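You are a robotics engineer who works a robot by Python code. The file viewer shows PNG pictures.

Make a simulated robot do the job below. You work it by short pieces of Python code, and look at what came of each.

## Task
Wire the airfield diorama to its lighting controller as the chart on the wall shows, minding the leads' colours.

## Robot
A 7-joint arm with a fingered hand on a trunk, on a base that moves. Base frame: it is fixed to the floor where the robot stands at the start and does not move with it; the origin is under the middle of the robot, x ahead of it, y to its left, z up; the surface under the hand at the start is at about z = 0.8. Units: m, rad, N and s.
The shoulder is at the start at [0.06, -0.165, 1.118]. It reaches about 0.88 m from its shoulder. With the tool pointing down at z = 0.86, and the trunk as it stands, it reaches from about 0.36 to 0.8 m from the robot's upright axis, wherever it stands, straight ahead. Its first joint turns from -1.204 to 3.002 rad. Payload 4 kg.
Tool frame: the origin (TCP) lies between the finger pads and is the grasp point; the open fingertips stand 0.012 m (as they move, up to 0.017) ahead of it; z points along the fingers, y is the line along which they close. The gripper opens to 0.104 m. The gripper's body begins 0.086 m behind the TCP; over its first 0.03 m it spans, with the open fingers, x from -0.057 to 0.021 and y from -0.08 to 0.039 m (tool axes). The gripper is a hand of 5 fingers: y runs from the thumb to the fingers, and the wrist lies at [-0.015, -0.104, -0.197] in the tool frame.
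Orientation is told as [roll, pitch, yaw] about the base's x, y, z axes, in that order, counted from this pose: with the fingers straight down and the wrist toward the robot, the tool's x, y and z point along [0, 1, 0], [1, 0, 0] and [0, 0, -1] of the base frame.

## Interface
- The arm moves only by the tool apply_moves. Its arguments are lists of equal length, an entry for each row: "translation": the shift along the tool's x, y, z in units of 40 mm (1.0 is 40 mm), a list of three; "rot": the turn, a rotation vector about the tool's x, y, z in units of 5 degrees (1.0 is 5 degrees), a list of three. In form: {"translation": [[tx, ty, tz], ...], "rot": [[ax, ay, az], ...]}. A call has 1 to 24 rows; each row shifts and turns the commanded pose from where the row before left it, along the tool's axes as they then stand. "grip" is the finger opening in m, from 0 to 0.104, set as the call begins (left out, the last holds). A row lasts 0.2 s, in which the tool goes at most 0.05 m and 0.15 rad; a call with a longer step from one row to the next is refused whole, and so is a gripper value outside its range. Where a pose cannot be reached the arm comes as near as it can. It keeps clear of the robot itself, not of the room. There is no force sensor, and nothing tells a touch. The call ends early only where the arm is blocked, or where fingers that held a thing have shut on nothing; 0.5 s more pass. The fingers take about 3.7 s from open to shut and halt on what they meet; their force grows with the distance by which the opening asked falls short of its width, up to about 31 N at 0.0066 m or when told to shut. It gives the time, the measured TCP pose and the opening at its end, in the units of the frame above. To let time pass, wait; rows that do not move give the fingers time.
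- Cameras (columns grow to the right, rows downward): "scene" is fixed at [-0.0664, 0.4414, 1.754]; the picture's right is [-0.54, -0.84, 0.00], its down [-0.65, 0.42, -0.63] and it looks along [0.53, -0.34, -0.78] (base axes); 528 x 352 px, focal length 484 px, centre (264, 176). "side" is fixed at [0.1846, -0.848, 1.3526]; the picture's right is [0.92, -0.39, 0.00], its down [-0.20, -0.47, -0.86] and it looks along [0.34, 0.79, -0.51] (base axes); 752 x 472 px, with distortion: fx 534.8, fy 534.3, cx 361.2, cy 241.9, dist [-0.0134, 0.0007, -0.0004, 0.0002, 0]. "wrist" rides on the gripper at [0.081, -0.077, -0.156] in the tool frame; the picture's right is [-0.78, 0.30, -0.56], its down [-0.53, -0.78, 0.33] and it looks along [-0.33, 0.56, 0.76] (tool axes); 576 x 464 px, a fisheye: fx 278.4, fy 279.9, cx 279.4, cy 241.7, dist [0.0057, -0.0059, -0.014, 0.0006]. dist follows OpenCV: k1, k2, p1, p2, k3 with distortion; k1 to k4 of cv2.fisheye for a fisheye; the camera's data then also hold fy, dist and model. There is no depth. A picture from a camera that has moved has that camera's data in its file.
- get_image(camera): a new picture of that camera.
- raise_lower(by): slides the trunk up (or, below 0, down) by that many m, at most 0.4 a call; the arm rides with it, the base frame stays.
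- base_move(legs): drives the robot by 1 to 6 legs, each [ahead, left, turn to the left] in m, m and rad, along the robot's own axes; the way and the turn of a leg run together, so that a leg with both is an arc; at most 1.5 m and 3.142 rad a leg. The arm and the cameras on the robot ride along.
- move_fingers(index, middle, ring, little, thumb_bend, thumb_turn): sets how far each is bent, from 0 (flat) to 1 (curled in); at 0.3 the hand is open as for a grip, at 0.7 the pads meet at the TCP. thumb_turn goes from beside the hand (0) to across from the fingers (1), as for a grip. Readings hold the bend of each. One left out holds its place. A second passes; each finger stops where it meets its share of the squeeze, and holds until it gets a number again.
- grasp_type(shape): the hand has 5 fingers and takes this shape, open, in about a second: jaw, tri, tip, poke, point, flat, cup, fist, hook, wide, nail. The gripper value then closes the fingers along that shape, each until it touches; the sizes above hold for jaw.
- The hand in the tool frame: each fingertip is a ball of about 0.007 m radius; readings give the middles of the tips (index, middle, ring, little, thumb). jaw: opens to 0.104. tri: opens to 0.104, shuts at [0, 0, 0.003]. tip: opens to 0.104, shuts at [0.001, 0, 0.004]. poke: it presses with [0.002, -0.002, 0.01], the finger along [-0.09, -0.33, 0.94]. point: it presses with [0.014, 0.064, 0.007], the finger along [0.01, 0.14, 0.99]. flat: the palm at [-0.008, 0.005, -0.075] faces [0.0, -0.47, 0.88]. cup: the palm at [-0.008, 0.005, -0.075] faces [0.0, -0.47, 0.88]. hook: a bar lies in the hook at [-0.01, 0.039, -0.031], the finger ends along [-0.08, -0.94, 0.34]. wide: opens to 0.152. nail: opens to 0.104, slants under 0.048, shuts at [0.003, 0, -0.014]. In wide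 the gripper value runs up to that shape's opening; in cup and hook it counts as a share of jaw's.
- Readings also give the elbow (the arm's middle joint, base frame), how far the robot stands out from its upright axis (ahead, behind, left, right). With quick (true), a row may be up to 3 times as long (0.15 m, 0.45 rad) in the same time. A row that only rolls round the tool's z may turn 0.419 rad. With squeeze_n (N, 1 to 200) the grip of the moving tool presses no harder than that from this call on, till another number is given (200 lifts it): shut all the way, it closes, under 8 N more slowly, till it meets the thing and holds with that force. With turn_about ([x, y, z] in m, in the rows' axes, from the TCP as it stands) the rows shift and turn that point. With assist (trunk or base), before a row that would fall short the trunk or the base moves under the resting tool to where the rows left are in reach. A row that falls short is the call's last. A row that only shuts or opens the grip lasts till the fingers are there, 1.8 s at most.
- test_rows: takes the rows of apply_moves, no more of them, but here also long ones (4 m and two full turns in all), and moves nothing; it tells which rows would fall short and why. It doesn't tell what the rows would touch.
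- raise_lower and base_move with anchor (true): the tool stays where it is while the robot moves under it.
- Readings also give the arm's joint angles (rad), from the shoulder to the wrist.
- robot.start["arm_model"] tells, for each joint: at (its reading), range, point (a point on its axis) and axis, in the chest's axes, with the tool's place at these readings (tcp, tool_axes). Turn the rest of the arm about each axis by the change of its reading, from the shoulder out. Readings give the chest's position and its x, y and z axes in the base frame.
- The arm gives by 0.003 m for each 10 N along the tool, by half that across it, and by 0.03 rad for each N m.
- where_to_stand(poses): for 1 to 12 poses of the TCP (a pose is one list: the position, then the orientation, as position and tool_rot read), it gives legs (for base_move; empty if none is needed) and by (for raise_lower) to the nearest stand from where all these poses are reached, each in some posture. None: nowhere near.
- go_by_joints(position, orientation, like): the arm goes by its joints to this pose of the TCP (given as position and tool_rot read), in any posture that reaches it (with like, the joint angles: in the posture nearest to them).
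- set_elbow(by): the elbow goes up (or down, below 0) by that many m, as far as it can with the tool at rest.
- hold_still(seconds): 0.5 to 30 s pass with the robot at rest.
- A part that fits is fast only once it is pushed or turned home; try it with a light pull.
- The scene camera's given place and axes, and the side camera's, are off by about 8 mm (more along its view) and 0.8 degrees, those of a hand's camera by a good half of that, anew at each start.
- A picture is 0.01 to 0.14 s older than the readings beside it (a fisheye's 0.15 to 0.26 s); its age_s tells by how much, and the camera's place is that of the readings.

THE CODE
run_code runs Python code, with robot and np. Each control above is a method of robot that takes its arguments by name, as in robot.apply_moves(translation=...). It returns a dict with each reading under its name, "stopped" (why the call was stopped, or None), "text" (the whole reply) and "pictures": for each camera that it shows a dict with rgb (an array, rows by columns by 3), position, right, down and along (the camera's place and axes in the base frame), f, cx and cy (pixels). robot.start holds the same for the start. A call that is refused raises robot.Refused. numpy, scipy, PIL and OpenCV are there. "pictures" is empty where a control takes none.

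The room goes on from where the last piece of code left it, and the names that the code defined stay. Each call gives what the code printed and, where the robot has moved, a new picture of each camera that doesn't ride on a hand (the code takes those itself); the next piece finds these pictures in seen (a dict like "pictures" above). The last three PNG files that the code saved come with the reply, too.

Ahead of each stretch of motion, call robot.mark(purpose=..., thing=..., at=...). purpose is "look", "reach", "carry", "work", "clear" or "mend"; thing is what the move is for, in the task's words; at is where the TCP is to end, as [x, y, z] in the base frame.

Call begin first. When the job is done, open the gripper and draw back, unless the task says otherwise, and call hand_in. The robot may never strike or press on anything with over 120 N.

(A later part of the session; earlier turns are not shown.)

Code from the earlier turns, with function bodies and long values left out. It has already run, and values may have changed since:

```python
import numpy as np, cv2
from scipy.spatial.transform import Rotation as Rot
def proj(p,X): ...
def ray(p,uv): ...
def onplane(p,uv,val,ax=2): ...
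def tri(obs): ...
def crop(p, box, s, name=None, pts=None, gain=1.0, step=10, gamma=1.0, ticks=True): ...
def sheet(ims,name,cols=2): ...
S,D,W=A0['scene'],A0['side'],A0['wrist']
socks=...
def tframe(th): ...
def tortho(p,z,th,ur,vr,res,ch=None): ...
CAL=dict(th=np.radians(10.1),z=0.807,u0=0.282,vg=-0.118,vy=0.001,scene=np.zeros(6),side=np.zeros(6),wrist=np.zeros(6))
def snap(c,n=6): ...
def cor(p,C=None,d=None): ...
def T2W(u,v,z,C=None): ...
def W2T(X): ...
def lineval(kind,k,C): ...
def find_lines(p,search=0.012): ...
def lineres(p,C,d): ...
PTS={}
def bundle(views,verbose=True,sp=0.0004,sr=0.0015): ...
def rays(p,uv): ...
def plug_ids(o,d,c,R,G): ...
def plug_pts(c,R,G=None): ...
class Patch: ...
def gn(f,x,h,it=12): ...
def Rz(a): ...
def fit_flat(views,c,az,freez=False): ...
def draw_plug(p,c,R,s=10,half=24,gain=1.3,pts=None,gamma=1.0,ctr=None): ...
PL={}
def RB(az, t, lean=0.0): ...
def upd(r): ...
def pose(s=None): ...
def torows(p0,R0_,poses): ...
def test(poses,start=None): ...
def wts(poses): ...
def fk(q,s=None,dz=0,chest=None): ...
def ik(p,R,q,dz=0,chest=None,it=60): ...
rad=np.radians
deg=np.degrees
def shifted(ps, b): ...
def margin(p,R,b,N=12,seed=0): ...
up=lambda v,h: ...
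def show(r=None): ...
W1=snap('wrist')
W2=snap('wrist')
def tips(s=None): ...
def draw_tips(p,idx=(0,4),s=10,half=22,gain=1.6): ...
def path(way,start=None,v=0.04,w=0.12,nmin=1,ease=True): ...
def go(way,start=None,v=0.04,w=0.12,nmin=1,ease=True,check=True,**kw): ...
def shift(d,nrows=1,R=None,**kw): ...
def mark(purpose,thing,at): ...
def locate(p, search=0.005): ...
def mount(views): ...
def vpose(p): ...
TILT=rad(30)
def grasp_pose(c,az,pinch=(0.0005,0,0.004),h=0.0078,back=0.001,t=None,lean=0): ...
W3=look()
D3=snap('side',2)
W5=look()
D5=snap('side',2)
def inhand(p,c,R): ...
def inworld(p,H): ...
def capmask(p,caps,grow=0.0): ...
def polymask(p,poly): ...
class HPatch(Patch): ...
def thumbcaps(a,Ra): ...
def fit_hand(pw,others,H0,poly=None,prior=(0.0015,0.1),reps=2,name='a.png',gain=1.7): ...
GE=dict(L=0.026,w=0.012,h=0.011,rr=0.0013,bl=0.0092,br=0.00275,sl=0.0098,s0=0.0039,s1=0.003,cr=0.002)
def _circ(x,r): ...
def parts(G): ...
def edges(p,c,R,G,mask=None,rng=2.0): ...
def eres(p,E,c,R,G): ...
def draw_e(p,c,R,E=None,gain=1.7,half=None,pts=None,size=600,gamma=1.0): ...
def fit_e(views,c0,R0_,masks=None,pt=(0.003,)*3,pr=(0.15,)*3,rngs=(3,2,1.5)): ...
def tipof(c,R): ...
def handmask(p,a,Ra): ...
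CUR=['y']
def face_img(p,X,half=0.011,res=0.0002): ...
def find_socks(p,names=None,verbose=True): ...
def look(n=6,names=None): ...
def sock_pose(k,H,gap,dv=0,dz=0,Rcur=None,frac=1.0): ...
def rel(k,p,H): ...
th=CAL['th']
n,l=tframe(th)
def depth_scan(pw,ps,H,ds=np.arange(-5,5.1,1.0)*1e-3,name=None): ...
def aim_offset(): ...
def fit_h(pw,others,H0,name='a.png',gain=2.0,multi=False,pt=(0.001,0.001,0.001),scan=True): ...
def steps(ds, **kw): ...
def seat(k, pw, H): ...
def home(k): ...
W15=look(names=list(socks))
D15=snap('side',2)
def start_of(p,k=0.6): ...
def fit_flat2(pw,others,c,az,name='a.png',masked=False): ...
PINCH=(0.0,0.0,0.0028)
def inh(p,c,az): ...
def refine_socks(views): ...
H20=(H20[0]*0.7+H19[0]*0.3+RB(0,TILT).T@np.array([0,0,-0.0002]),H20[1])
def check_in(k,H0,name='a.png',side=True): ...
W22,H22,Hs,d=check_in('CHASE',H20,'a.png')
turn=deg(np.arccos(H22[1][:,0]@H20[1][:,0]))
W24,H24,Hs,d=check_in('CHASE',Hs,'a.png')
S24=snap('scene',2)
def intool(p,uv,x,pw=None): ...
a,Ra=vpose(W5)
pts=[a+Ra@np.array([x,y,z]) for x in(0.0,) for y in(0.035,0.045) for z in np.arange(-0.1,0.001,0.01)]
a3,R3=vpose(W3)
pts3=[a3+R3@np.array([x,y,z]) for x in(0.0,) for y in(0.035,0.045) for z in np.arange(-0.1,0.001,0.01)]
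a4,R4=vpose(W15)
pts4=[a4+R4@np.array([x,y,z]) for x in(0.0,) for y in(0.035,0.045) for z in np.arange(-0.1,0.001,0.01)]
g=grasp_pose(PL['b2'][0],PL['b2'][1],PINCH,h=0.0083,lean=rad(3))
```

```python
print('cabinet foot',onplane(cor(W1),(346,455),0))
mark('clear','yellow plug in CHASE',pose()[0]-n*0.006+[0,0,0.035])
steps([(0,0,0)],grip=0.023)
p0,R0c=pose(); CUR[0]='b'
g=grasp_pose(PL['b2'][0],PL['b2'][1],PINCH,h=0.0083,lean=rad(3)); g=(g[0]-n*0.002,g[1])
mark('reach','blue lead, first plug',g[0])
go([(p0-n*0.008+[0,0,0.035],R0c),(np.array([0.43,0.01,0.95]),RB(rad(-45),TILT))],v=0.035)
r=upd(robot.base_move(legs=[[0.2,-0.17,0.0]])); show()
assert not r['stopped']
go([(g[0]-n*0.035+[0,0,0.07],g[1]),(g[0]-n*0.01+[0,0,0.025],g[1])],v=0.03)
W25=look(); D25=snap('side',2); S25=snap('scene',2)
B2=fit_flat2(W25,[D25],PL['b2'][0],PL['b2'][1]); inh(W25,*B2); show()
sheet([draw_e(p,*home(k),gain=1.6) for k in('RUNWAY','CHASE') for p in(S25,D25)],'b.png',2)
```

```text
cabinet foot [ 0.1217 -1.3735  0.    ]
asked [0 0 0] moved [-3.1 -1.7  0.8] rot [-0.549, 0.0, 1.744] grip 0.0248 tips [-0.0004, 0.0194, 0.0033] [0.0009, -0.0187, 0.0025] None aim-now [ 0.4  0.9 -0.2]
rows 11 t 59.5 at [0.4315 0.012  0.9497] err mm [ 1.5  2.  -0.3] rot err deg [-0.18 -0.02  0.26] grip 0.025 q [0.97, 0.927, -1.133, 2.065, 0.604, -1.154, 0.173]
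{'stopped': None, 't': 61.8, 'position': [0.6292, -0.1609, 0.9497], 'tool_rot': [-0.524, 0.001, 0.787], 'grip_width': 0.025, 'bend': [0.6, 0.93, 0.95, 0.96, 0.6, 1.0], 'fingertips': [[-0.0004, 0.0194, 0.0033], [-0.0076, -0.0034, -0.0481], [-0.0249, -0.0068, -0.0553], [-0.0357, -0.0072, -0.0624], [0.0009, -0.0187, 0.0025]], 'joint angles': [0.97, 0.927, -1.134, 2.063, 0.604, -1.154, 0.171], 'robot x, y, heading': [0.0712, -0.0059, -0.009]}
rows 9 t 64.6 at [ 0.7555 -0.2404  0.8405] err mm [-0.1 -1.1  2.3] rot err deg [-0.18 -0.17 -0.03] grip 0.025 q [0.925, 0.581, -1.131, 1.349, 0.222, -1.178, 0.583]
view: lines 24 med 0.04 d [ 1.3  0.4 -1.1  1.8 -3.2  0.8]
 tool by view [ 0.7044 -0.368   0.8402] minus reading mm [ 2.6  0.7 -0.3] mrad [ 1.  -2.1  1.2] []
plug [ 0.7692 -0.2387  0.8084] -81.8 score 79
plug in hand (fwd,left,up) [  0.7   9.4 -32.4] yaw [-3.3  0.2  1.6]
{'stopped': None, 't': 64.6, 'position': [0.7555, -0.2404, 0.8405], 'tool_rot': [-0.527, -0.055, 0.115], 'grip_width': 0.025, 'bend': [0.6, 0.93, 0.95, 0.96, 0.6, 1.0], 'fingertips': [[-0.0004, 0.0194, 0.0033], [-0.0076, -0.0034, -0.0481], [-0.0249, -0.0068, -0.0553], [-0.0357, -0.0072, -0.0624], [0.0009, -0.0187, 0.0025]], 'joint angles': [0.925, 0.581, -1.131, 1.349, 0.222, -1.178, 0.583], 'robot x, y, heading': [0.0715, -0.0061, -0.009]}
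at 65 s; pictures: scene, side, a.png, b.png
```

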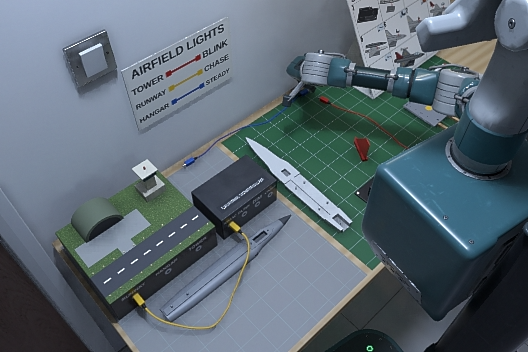

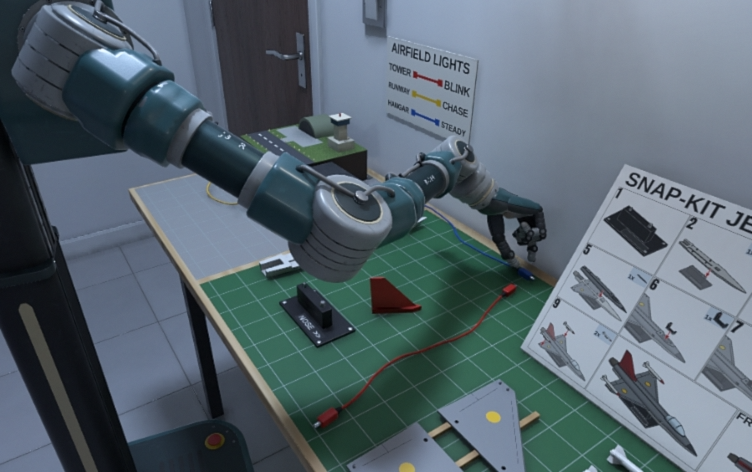

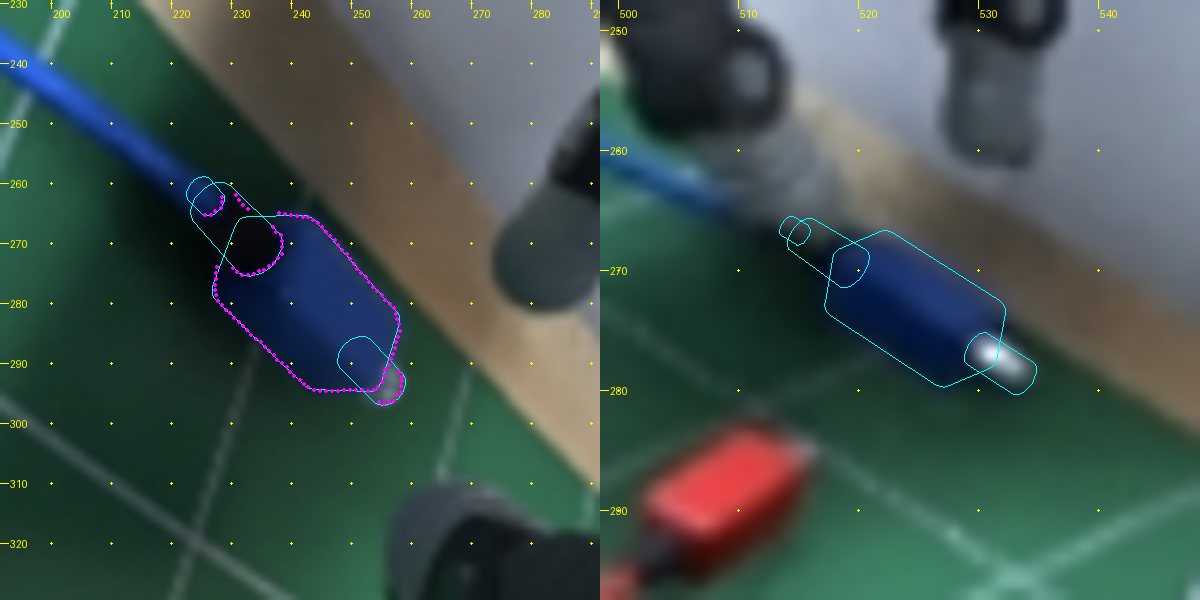

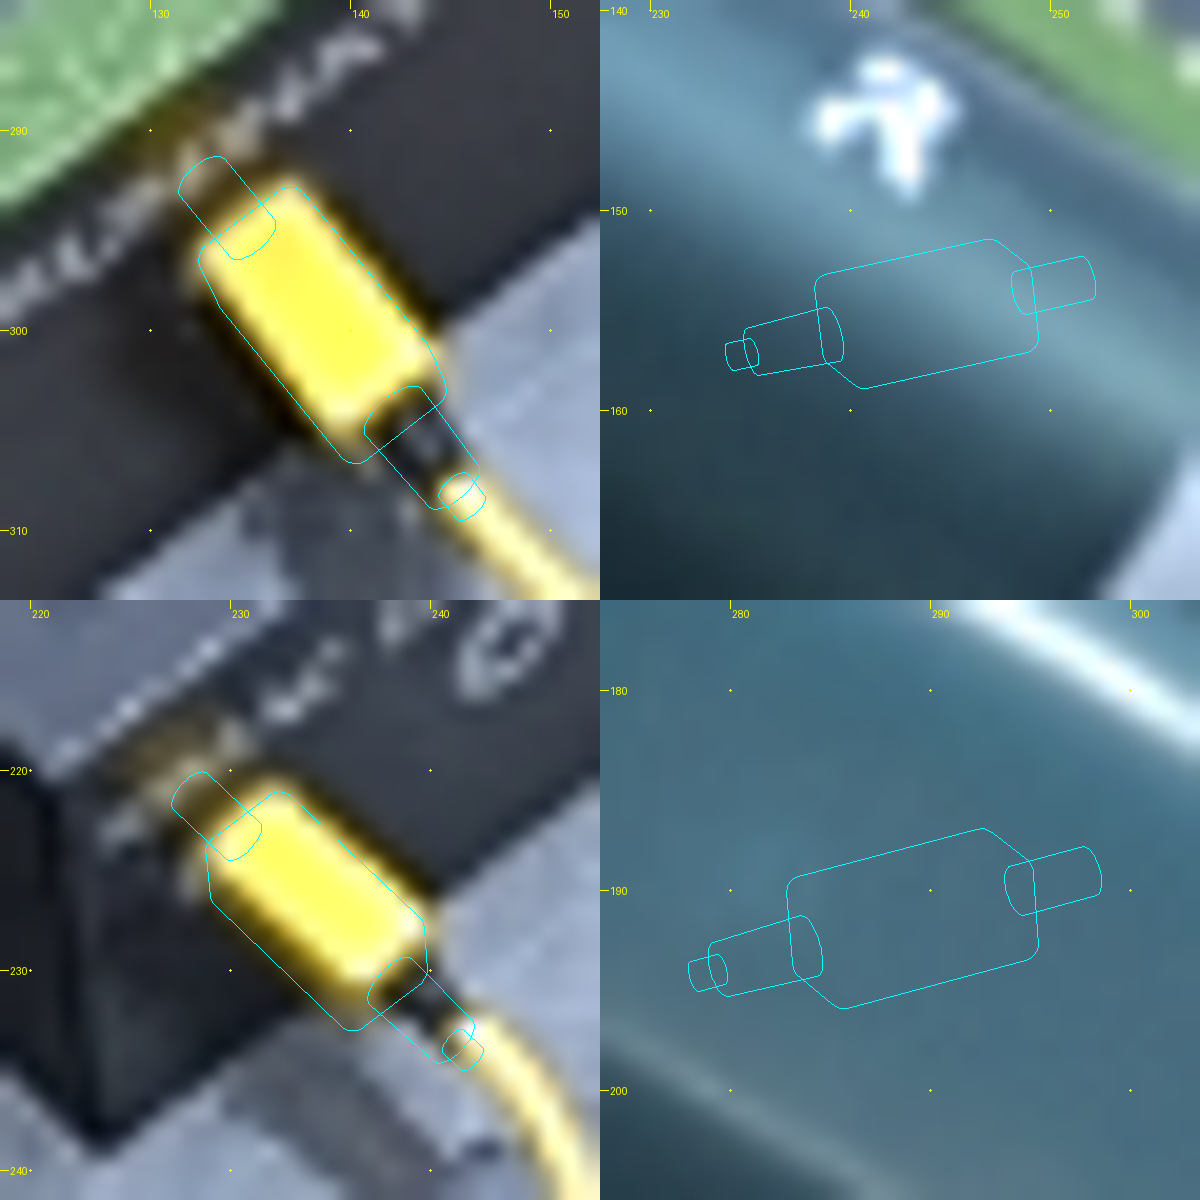

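```python
def inh(p,c,az):
    a,Ra=vpose(p); Rn=Ra@RB(0,TILT).T; v=Rn.T@(c-a)*1000; print('plug in hand (fwd,left,up)',v.round(1),'rpy',deg(Rot.from_matrix(Rn.T@Rz(az)).as_euler('xyz')).round(1)); return v
g=grasp_pose(*B2,PINCH,h=0.0076,back=0.001,lean=rad(3)); g=(g[0]-n*0.0015,g[1])
mark('reach','blue lead, first plug',g[0])
go([up(g,0.011),g],start=start_of(W25,0.8),v=0.009)
W26=look(); B2b=fit_flat2(W26,[],*B2,name='a.png',masked=True); v=inh(W26,*B2b); show()
if -5.6<v[2] and abs(v[1])<3.2 and -0.5<v[0]<5:
    steps([(0,0,0)],grip=0.0,squeeze_n=7)
    W27=look(); D27=snap('side',2)
    H27=fit_h(W27,[D27],inhand(W27,B2b[0]-n*v[1]/1000,Rz(B2b[1])),'b.png',scan=False); depth_scan(W27,[D27],H27)
```

```text
aim-now [-1.   1.2 -1.1]
rows 5 t 66.1 at [ 0.7651 -0.2362  0.8122] err mm [-2.1  0.4 -0.3] rot err deg [-0.04  0.13 -0.07] grip 0.025 q [0.906, 0.541, -1.14, 1.25, 0.202, -1.087, 0.574]
view: lines 13 med 0.03 d [ 0.7 -0.7  0.6  1.7 -2.3  1. ]
 tool by view [ 0.7131 -0.3667  0.8134] minus reading mm [ 1.1 -0.4  1.2] mrad [ 0.8 -2.4  0.2] []
plug [ 0.7692 -0.2387  0.8085] -81.1 score 64
plug in hand (fwd,left,up) [ 2.7  2.4 -5.1] rpy [-3.   0.   0.8]
{'stopped': None, 't': 66.1, 'position': [0.7651, -0.2362, 0.8122], 'tool_rot': [-0.524, -0.05, 0.142], 'grip_width': 0.025, 'bend': [0.6, 0.93, 0.95, 0.96, 0.6, 1.0], 'fingertips': [[-0.0004, 0.0194, 0.0033], [-0.0076, -0.0034, -0.0481], [-0.0249, -0.0068, -0.0553], [-0.0357, -0.0072, -0.0624], [-0.0002, -0.0193, 0.0023]], 'joint angles': [0.906, 0.541, -1.14, 1.25, 0.202, -1.087, 0.574], 'robot x, y, heading': [0.0715, -0.0061, -0.009]}
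asked [0 0 0] moved [-0.1 -0.5 -0.4] rot [-0.526, -0.05, 0.139] grip 0.0096 tips [0.0013, 0.0105, 0.0032] [-0.0013, -0.0114, 0.0031] None aim-now [-0.6 -0.4  0.6]
view: lines 15 med 0.05 d [ 0.7 -0.3  0.4  1.5 -1.9  0.9]
 tool by view [ 0.713  -0.3668  0.8127] minus reading mm [1.1 0.  0.9] mrad [ 2.1 -1.2  2.7] []
in hand (fwd,left,up) mm: centre [ 3.18 -0.8  -4.17] tip [24.78 -1.05 -3.78] roll,pitch(down),yaw [-8.4 -1.  -0.7] score 41
depth scan [247. 226. 201. 169. 133. 114. 131. 175. 217. 248. 279.] best -0.0 mm centre [ 3.15 -0.82 -4.15]
at 68 s; pictures: scene, side, a.png, b.png
```

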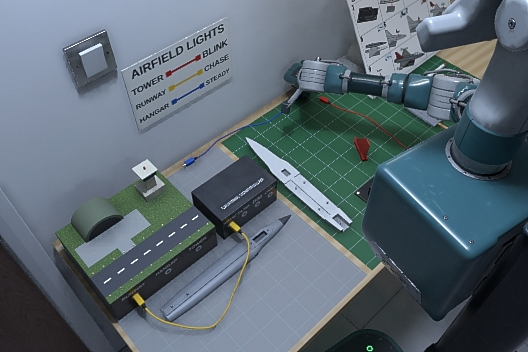

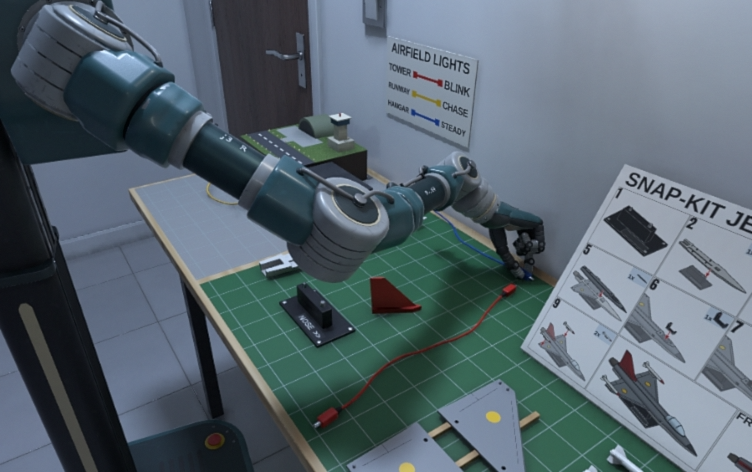

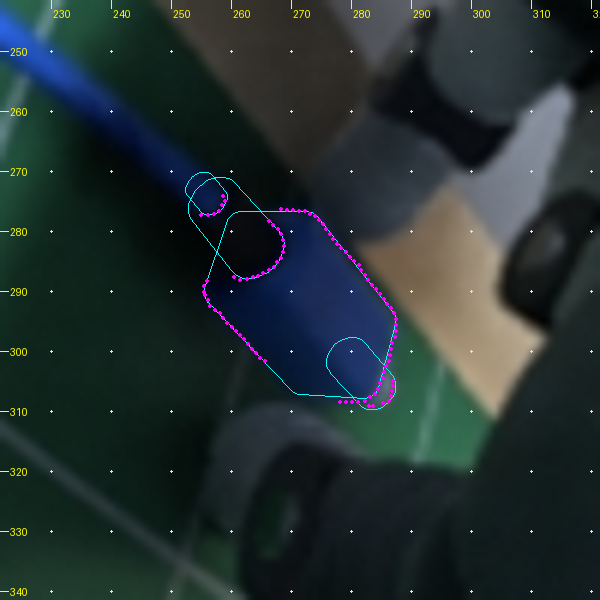

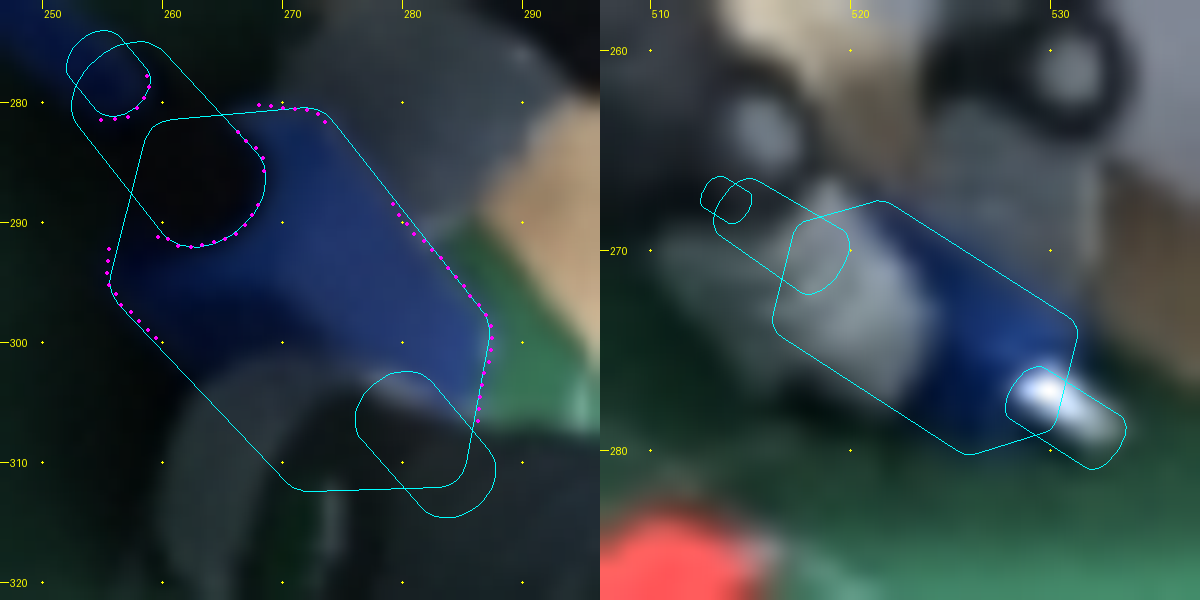

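```python
a,Ra=pose()
mark('carry','blue lead to HANGAR socket',PTS['HANGAR']-n*0.037+[0,0,0.004])
way=[(a+[-0.004,0.004,0.035],Ra),(np.array([0.73,-0.16,1.0]),RB(rad(-78),TILT)),(np.array([0.69,0.0,1.2]),RB(rad(-65),TILT)),(np.array([0.63,-0.02,1.31]),RB(rad(-55),TILT))]
go(way,v=0.036,grip=0.0,squeeze_n=12)
D28=snap('side',1); S28=snap('scene',1); show()
sheet([crop(D28,(250,0,550,280),3,ticks=False,gain=1.3),crop(S28,(100,0,400,280),3,ticks=False,gain=1.3)],'a.png')
```

```text
rows 18 t 72.3 at [ 0.6314 -0.0213  1.3116] err mm [ 1.4 -1.3  1.6] rot err deg [0.15 0.04 0.18] grip 0.0059 q [1.895, 0.365, -1.136, 1.623, 1.131, -1.798, 0.316]
{'stopped': None, 't': 72.3, 'position': [0.6314, -0.0213, 1.3116], 'tool_rot': [-0.521, -0.001, 0.614], 'grip_width': 0.0059, 'bend': [0.66, 1.0, 1.0, 1.0, 0.68, 1.0], 'fingertips': [[0.0013, 0.0105, 0.0032], [-0.0079, -0.0028, -0.0572], [-0.0254, -0.0037, -0.0653], [-0.0369, -0.0062, -0.0701], [-0.0013, -0.0114, 0.0031]], 'joint angles': [1.895, 0.365, -1.136, 1.623, 1.131, -1.798, 0.316], 'robot x, y, heading': [0.0715, -0.0061, -0.009]}
at 73 s; pictures: scene, side, a.png
```

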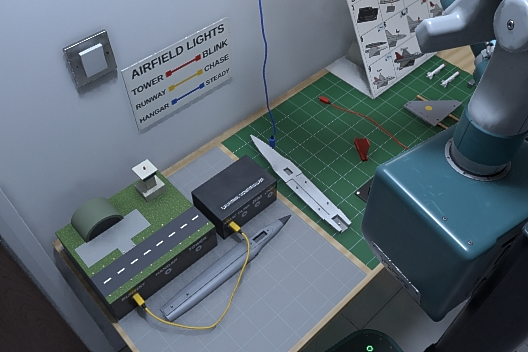

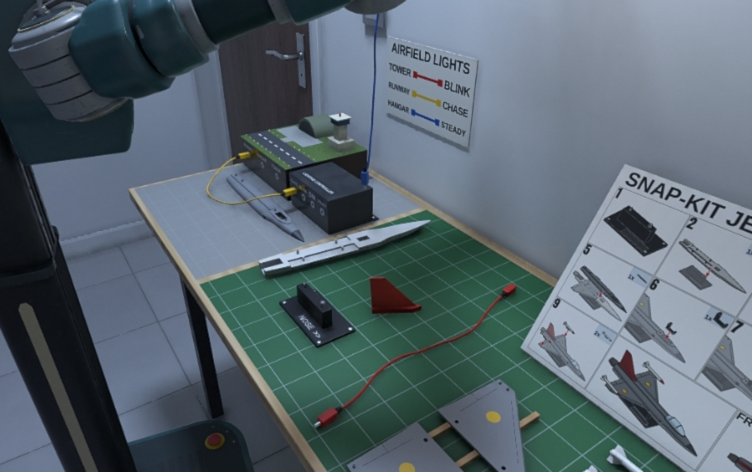

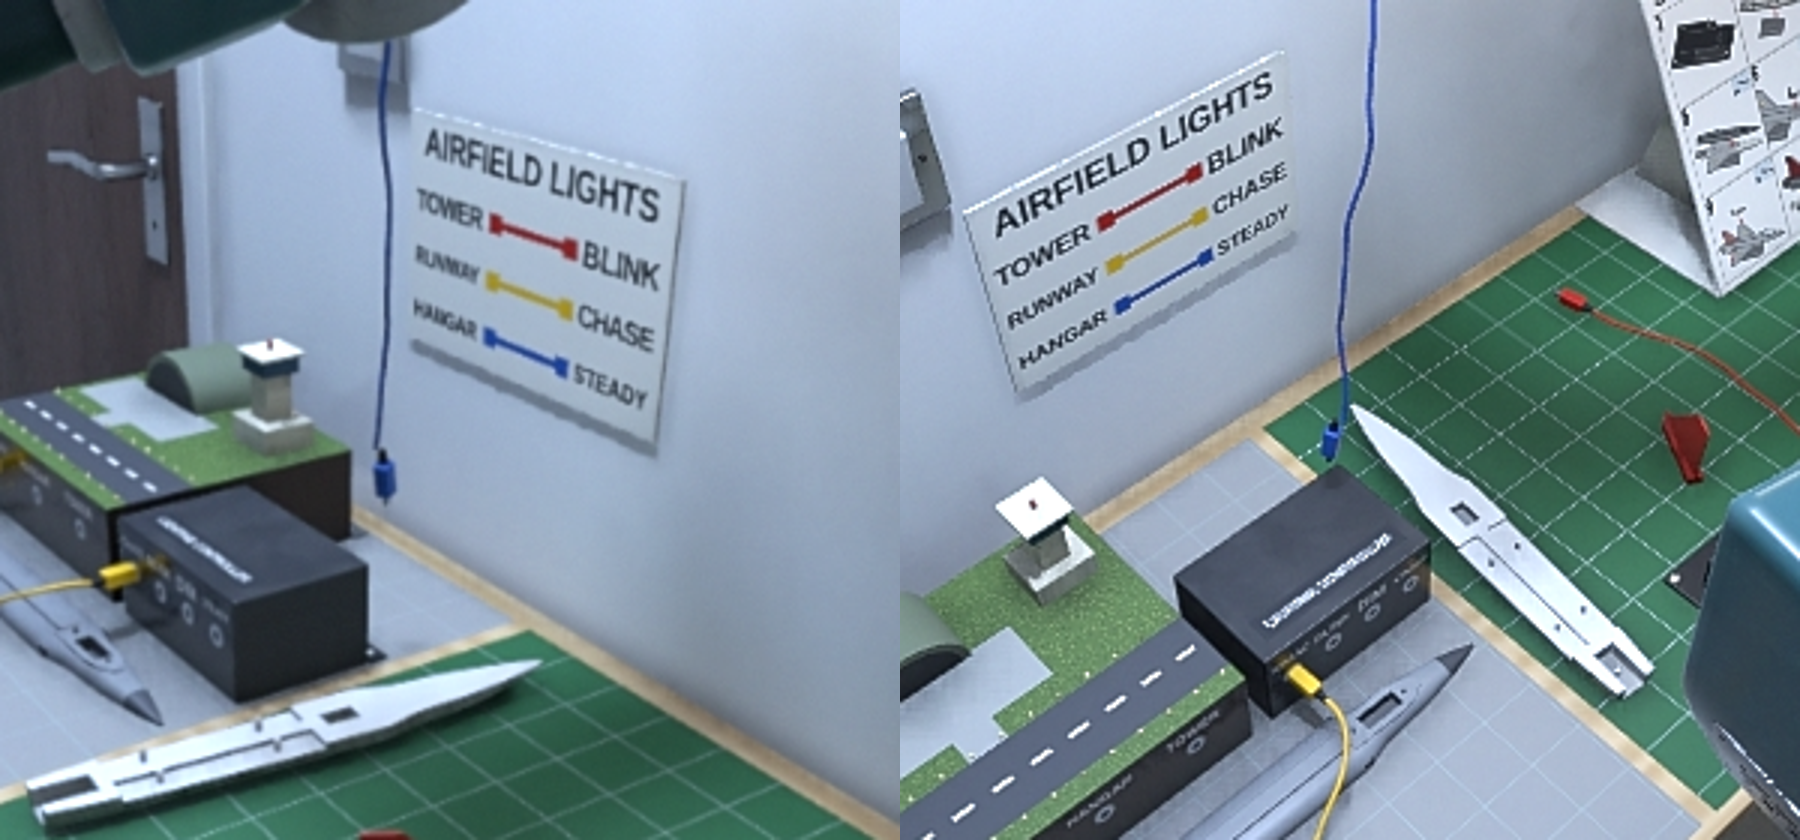

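```python
Sc,Dc=cor(S),cor(D)
print('hanging plug',tri([(Sc,(273.6,143)),(Dc,(364.3,177))]),tri([(Sc,(243.5,146)),(Dc,(378,159))]))
print('white nose before',tri([(Sc,(245.7,136.8)),(Dc,(426.3,217))])[0],'now',tri([(Sc,(250.2,134.8)),(Dc,(430.5,220))])[0])
sheet([crop(S,(230,120,370,245),6,step=20),crop(S28,(230,120,370,245),6,step=20),crop(S,(150,200,300,330),5,step=20),crop(S28,(150,200,300,330),5,step=20)],'a.png',2)
sh=np.array([-0.2,0.16,0])
way=[(np.array([0.35,0.02,1.24]),RB(rad(-40),TILT)),(np.array([0.335,0.06,1.17]),RB(rad(-32),TILT)),(np.array([0.35,0.2,1.07]),RB(rad(-15),TILT)),(np.array([0.375,0.33,0.92]),RB(rad(8),TILT)),(PTS['HANGAR']-n*0.04,RB(th,TILT))]
print(test([(p_-sh,R_) for p_,R_ in way]))
```

```text
hanging plug (array([0.5585, 0.0069, 0.9316]), [0.002355306457163374, 0.002355306457163329]) (array([0.6047, 0.0651, 0.9302]), [0.014286884519873718, 0.014286884519873835])
white nose before [ 0.6994 -0.0004  0.82  ] now [ 0.7007 -0.0149  0.8192]
every row is in reach
fingertips at the last pose, as now bent (base frame): [[0.597, 0.19, 0.843], [0.576, 0.172, 0.901], [0.587, 0.173, 0.915], [0.596, 0.173, 0.926], [0.602, 0.168, 0.845]]
at 77 s; pictures: scene, side, a.png
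```

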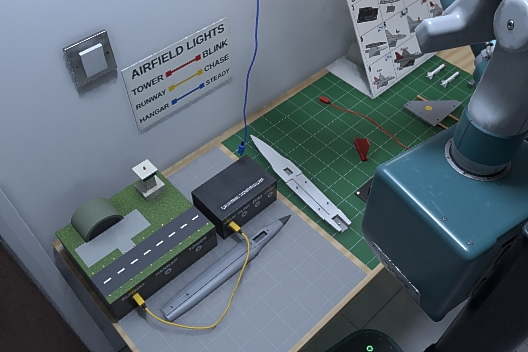

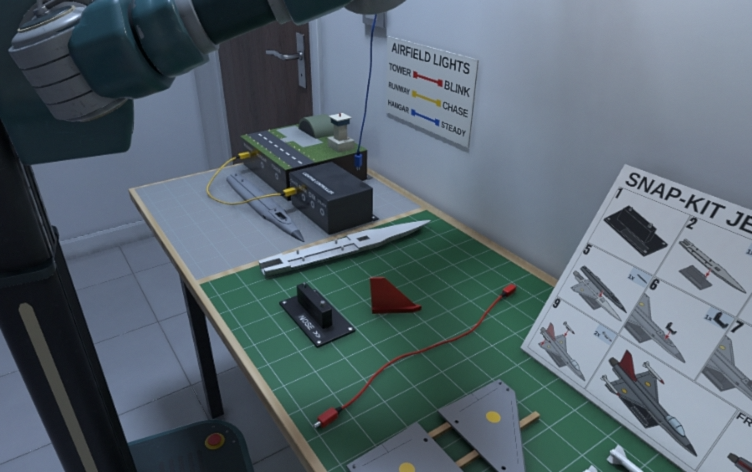

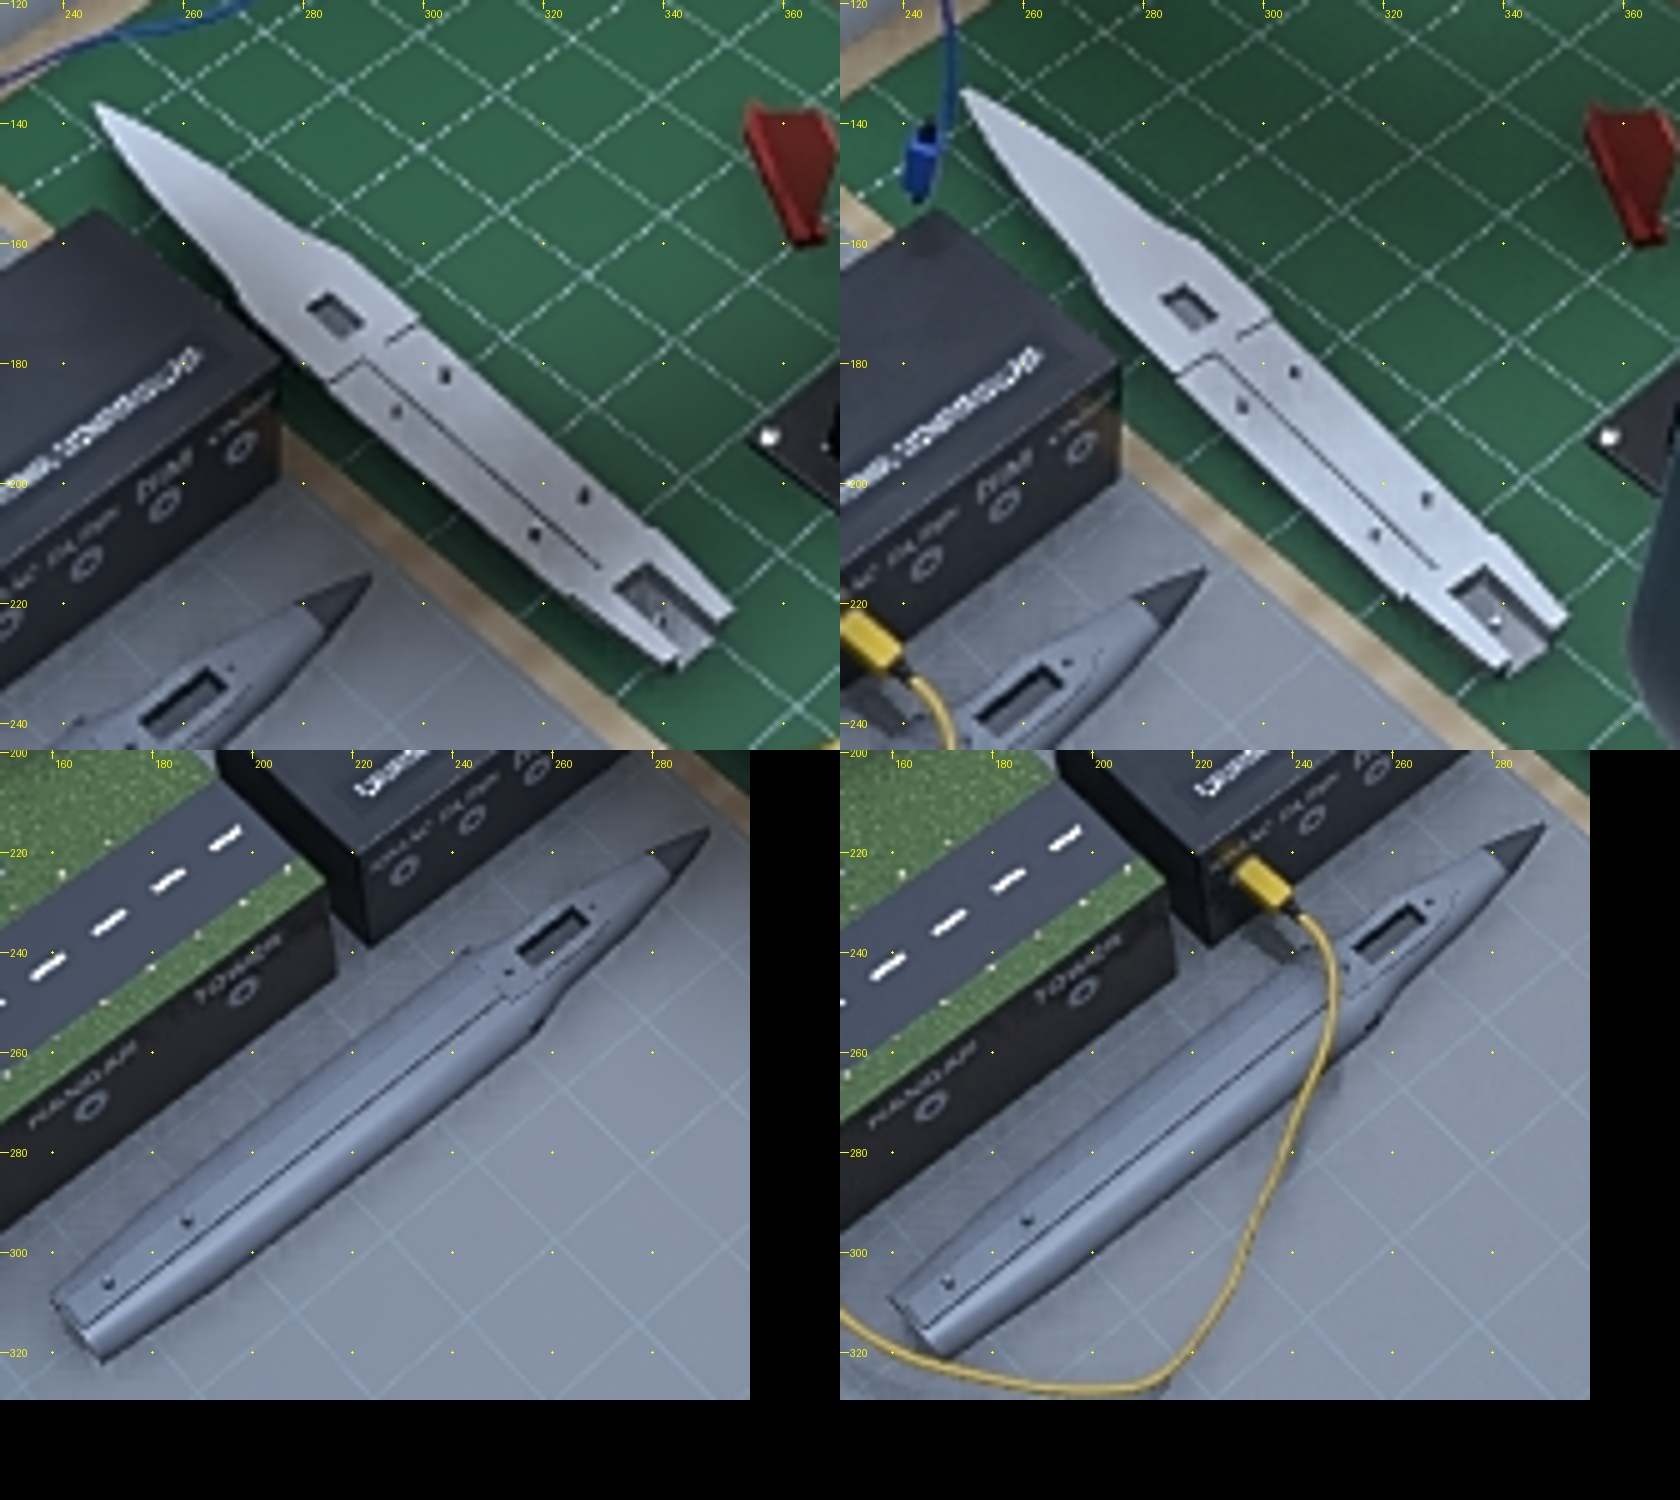

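```python
r=upd(robot.base_move(legs=[[-0.2,0.155,0.0]])); show(); assert not r['stopped']
R_=RB(rad(-45),TILT)
st_=pose(); ps=path([(np.array([0.365,0.01,1.26]),R_),(np.array([0.36,0.0,1.218]),R_)],st_,v=0.024)+[(np.array([0.36,0.002*i,1.218-0.004*i]),R_) for i in range(1,8)]
tr,ro=torows(*st_,ps); tx=robot.test_rows(translation=tr,rot=ro)['text']; assert tx.startswith('every'),tx
r=upd(robot.apply_moves(translation=tr,rot=ro)); show()
```

```text
{'stopped': None, 't': 82.3, 'position': [0.432, 0.1386, 1.3118], 'tool_rot': [-0.524, 0.0, 0.616], 'grip_width': 0.0104, 'bend': [0.68, 1.0, 1.0, 1.0, 0.66, 1.0], 'fingertips': [[0.0018, 0.0094, 0.0025], [-0.0079, -0.0028, -0.0572], [-0.0254, -0.0037, -0.0653], [-0.0369, -0.0062, -0.0701], [-0.0013, -0.0114, 0.0031]], 'joint angles': [1.897, 0.365, -1.134, 1.625, 1.131, -1.799, 0.318], 'robot x, y, heading': [-0.1285, 0.1494, -0.003]}
{'stopped': None, 't': 87.1, 'position': [0.3606, 0.0109, 1.1906], 'tool_rot': [-0.518, -0.001, 0.786], 'grip_width': 0.0093, 'bend': [0.68, 1.0, 1.0, 1.0, 0.67, 1.0], 'fingertips': [[0.0018, 0.0094, 0.0025], [-0.0079, -0.0028, -0.0572], [-0.0254, -0.0037, -0.0653], [-0.0369, -0.0062, -0.0701], [-0.0013, -0.0114, 0.0031]], 'joint angles': [1.644, 0.946, -1.1, 2.218, 1.225, -1.557, 0.244], 'robot x, y, heading': [-0.1287, 0.1497, -0.003]}
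at 87 s; pictures: scene, side
```

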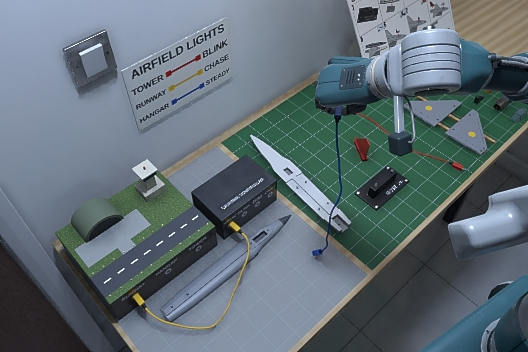

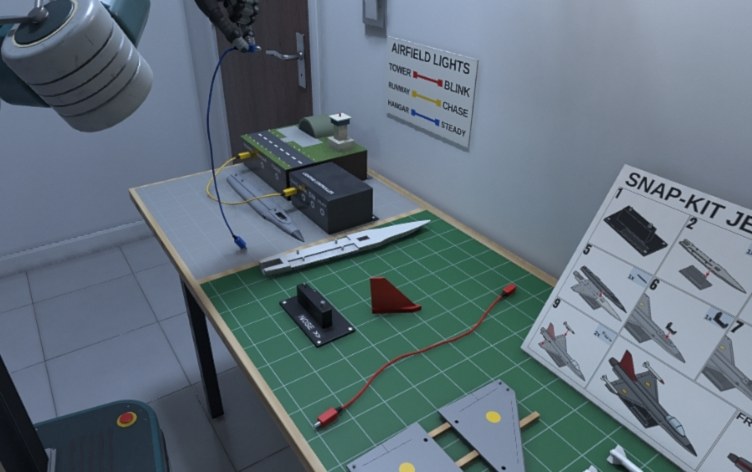

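```python
D29=snap('side',1); S29=snap('scene',1); W29=look(3)
sheet([crop(S29,(300,235,340,275),18,step=5),crop(D29,(220,222,260,262),18,step=5)],'a.png')
H29=fit_h(W29,[D29],H27,'b.png',multi=True)
```

```text
view: lines 155 med 0.07 d [-0.5 -0.1  0.4  2.3 -1.5 -0.5]
 tool by view [ 0.3577 -0.0517  1.1898] minus reading mm [ 0.8  0.6 -0.8] mrad [ 2.1 -1.7  2.9] []
depth scan [510. 447. 365. 311. 289. 270. 268. 296. 363. 453. 532.] best 0.4 mm centre [ 4.13 -1.32 -4.49]
in hand (fwd,left,up) mm: centre [ 4.13 -1.32 -4.49] tip [25.66 -1.5  -2.75] roll,pitch(down),yaw [-16.4  -4.6  -0.5] score 46
at 88 s; pictures: a.png, b.png
```

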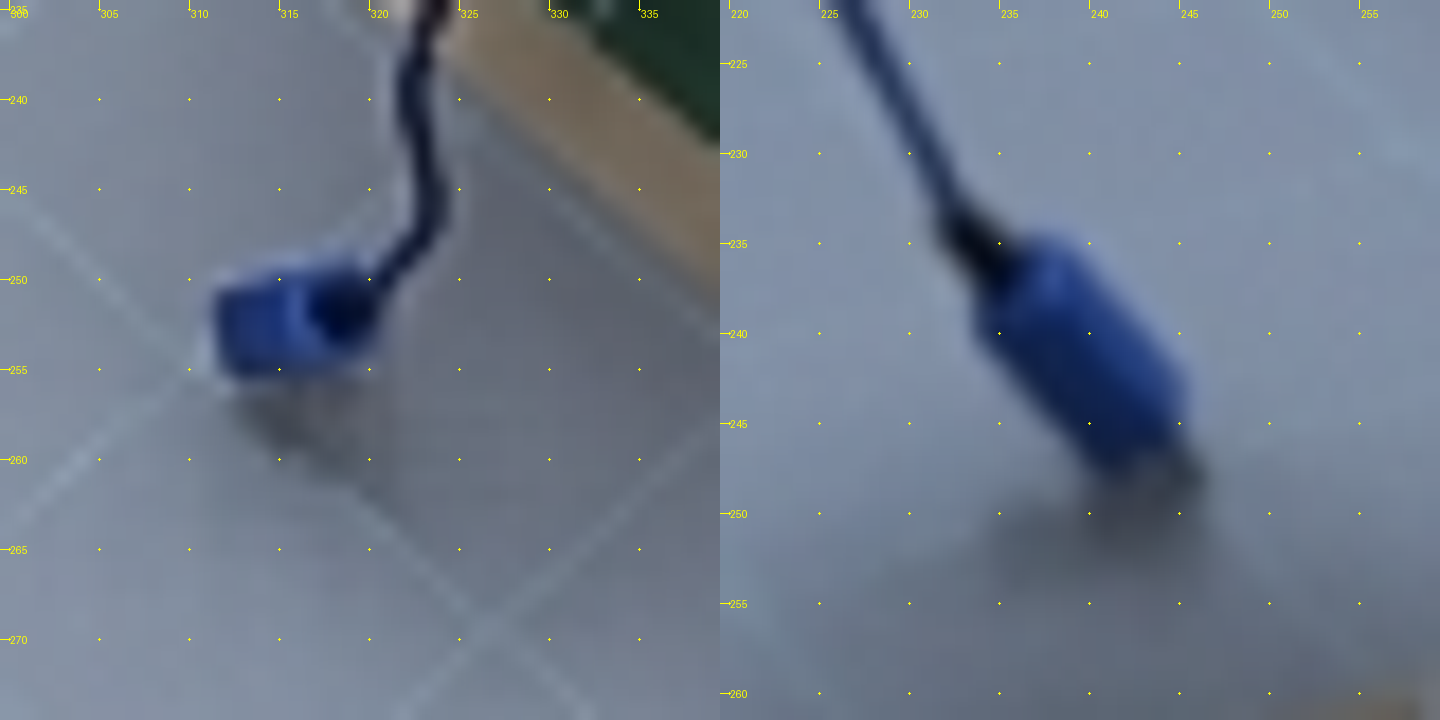

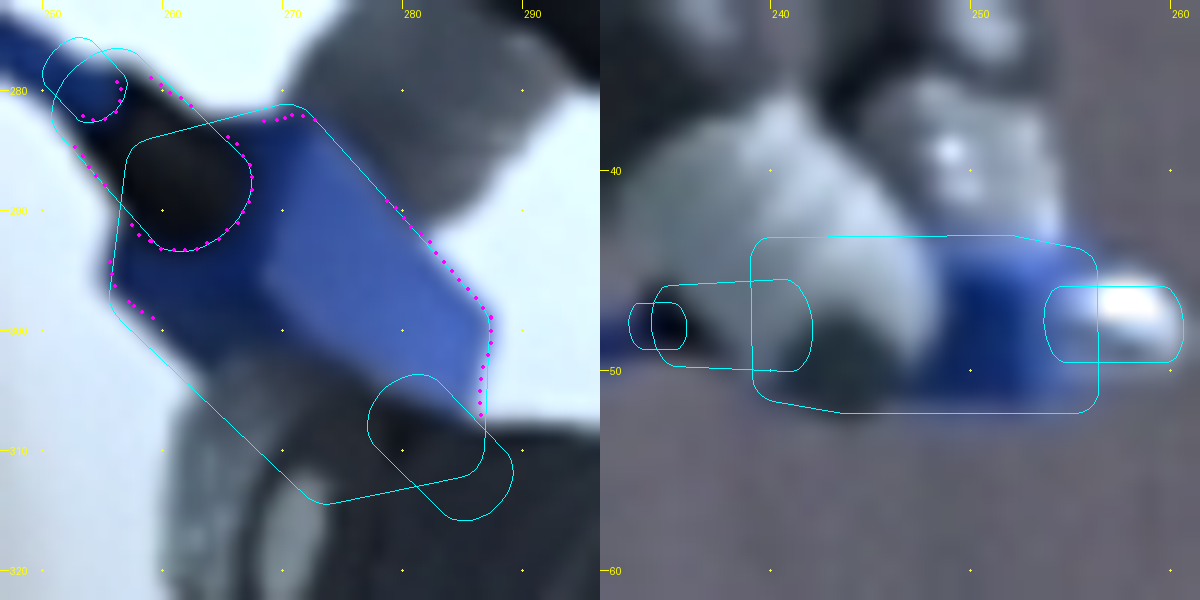

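```python
def fit_roll(pw,others,H0,roll,name='a.png',scan=False,gain=2.0,sr=0.012):
    a,Ra=vpose(pw); mk=[handmask(pw,a,Ra)]; c0,R0_=inworld(pw,H0); Rn=Ra@RB(0,TILT).T; e0=Rot.from_matrix(Rn.T@R0_).as_euler('xyz'); res=[]
    for dp,dy in[(0,0),(0,5),(0,-5),(4,0),(-4,0),(0,10),(0,-10)]:
        c,R,Es,sd=fit_e([pw],c0,Rn@Rot.from_euler('xyz',[rad(roll),e0[1]+rad(dp),e0[2]+rad(dy)]).as_matrix(),mk,pt=(0.0006,)*3,pr=(sr,0.3,0.3),rngs=(3,2.5,2,2))
        res.append(((Es[0][:,5]*np.exp(-eres(pw,Es[0],c,R,GE)**2*2)).sum(),c,R,Es))
    sc,c,R,Es=max(res,key=lambda r:r[0]); Hn=inhand(pw,c,R)
    if others:
        Hs=depth_scan(pw,others,Hn)
        if scan: Hn=Hs; c,R=inworld(pw,Hn)
    print('in hand (fwd,left,up) mm: centre',(Rn.T@(c-a)*1000).round(2),'tip',(Rn.T@(tipof(c,R)-a)*1000).round(2),'roll,pitch(down),yaw',deg(Rot.from_matrix(Rn.T@R).as_euler('xyz')).round(1),'score %.0f'%sc)
    if name: sheet([draw_e(pw,c,R,Es[0],gain)]+[draw_e(p,c,R,None,gain) for p in others],name,1+len(others))
    return Hn
H29=fit_roll(W29,[D29],H27,-5,None,scan=True)
tg=sock_pose('HANGAR',H29,0.013,frac=0.7)
mark('carry','blue lead to HANGAR socket',tg[0])
way=[(np.array([0.365,0.12,1.175]),RB(rad(-30),TILT)),(np.array([0.37,0.24,1.09]),RB(rad(-12),TILT)),(np.array([0.38,0.325,0.93]),tg[1]),(tg[0]-n*0.008+[0,0,0.008],tg[1]),tg]
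go(way,v=0.032); show()
W30=look(names=list(socks)); D30=snap('side',2); S30=snap('scene',2)
H30=fit_roll(W30,[D30],H29,-5); d=rel('HANGAR',W30,H30)
crop(W30,(0,0,576,464),2,'b.png',ticks=False,gain=1.3)
```

```text
depth scan [527. 462. 386. 309. 237. 212. 235. 297. 378. 446. 509.] best 0.1 mm centre [ 3.5  -1.33 -4.49]
in hand (fwd,left,up) mm: centre [ 3.5  -1.33 -4.49] tip [25.07 -1.14 -3.35] roll,pitch(down),yaw [-5.  -3.   0.5] score 46
rows 18 t 92.4 at [0.4019 0.3412 0.8464] err mm [ 0.6 -0.4 -5.2] rot err deg [-0.2  -0.17  0.1 ] grip 0.0058 q [1.119, 0.227, -1.548, 1.503, 1.011, -0.686, -0.557]
{'stopped': None, 't': 92.4, 'position': [0.4019, 0.3412, 0.8464], 'tool_rot': [-0.489, 0.004, 1.742], 'grip_width': 0.0058, 'bend': [0.66, 1.0, 1.0, 1.0, 0.68, 1.0], 'fingertips': [[0.001, 0.0107, 0.0044], [-0.0079, -0.0028, -0.0572], [-0.0254, -0.0037, -0.0653], [-0.0369, -0.0062, -0.0701], [-0.0013, -0.0114, 0.0031]], 'joint angles': [1.119, 0.227, -1.548, 1.503, 1.011, -0.686, -0.557], 'robot x, y, heading': [-0.1287, 0.1497, -0.003]}
view: lines 16 med 0.08 d [ 0.1 -0.5 -0.5  2.2  0.4  0.8]
 tool by view [0.4557 0.2657 0.8472] minus reading mm [0.4 0.  0.8] mrad [ 1.4 -0.1  1.1] ['TOWER']
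depth scan [213. 204. 192. 172. 156. 141. 132. 141. 158. 175. 190.] best 1.0 mm centre [ 4.16 -0.38 -5.36]
in hand (fwd,left,up) mm: centre [ 3.43 -0.74 -4.87] tip [25.   -1.45 -4.16] roll,pitch(down),yaw [-5.1 -1.9 -1.9] score 48
tip from socket (in, left, up) mm [-12.23  -0.75  -5.17] yaw -2.1 pitch up -0.1
at 93 s; pictures: scene, side, a.png, b.png
```

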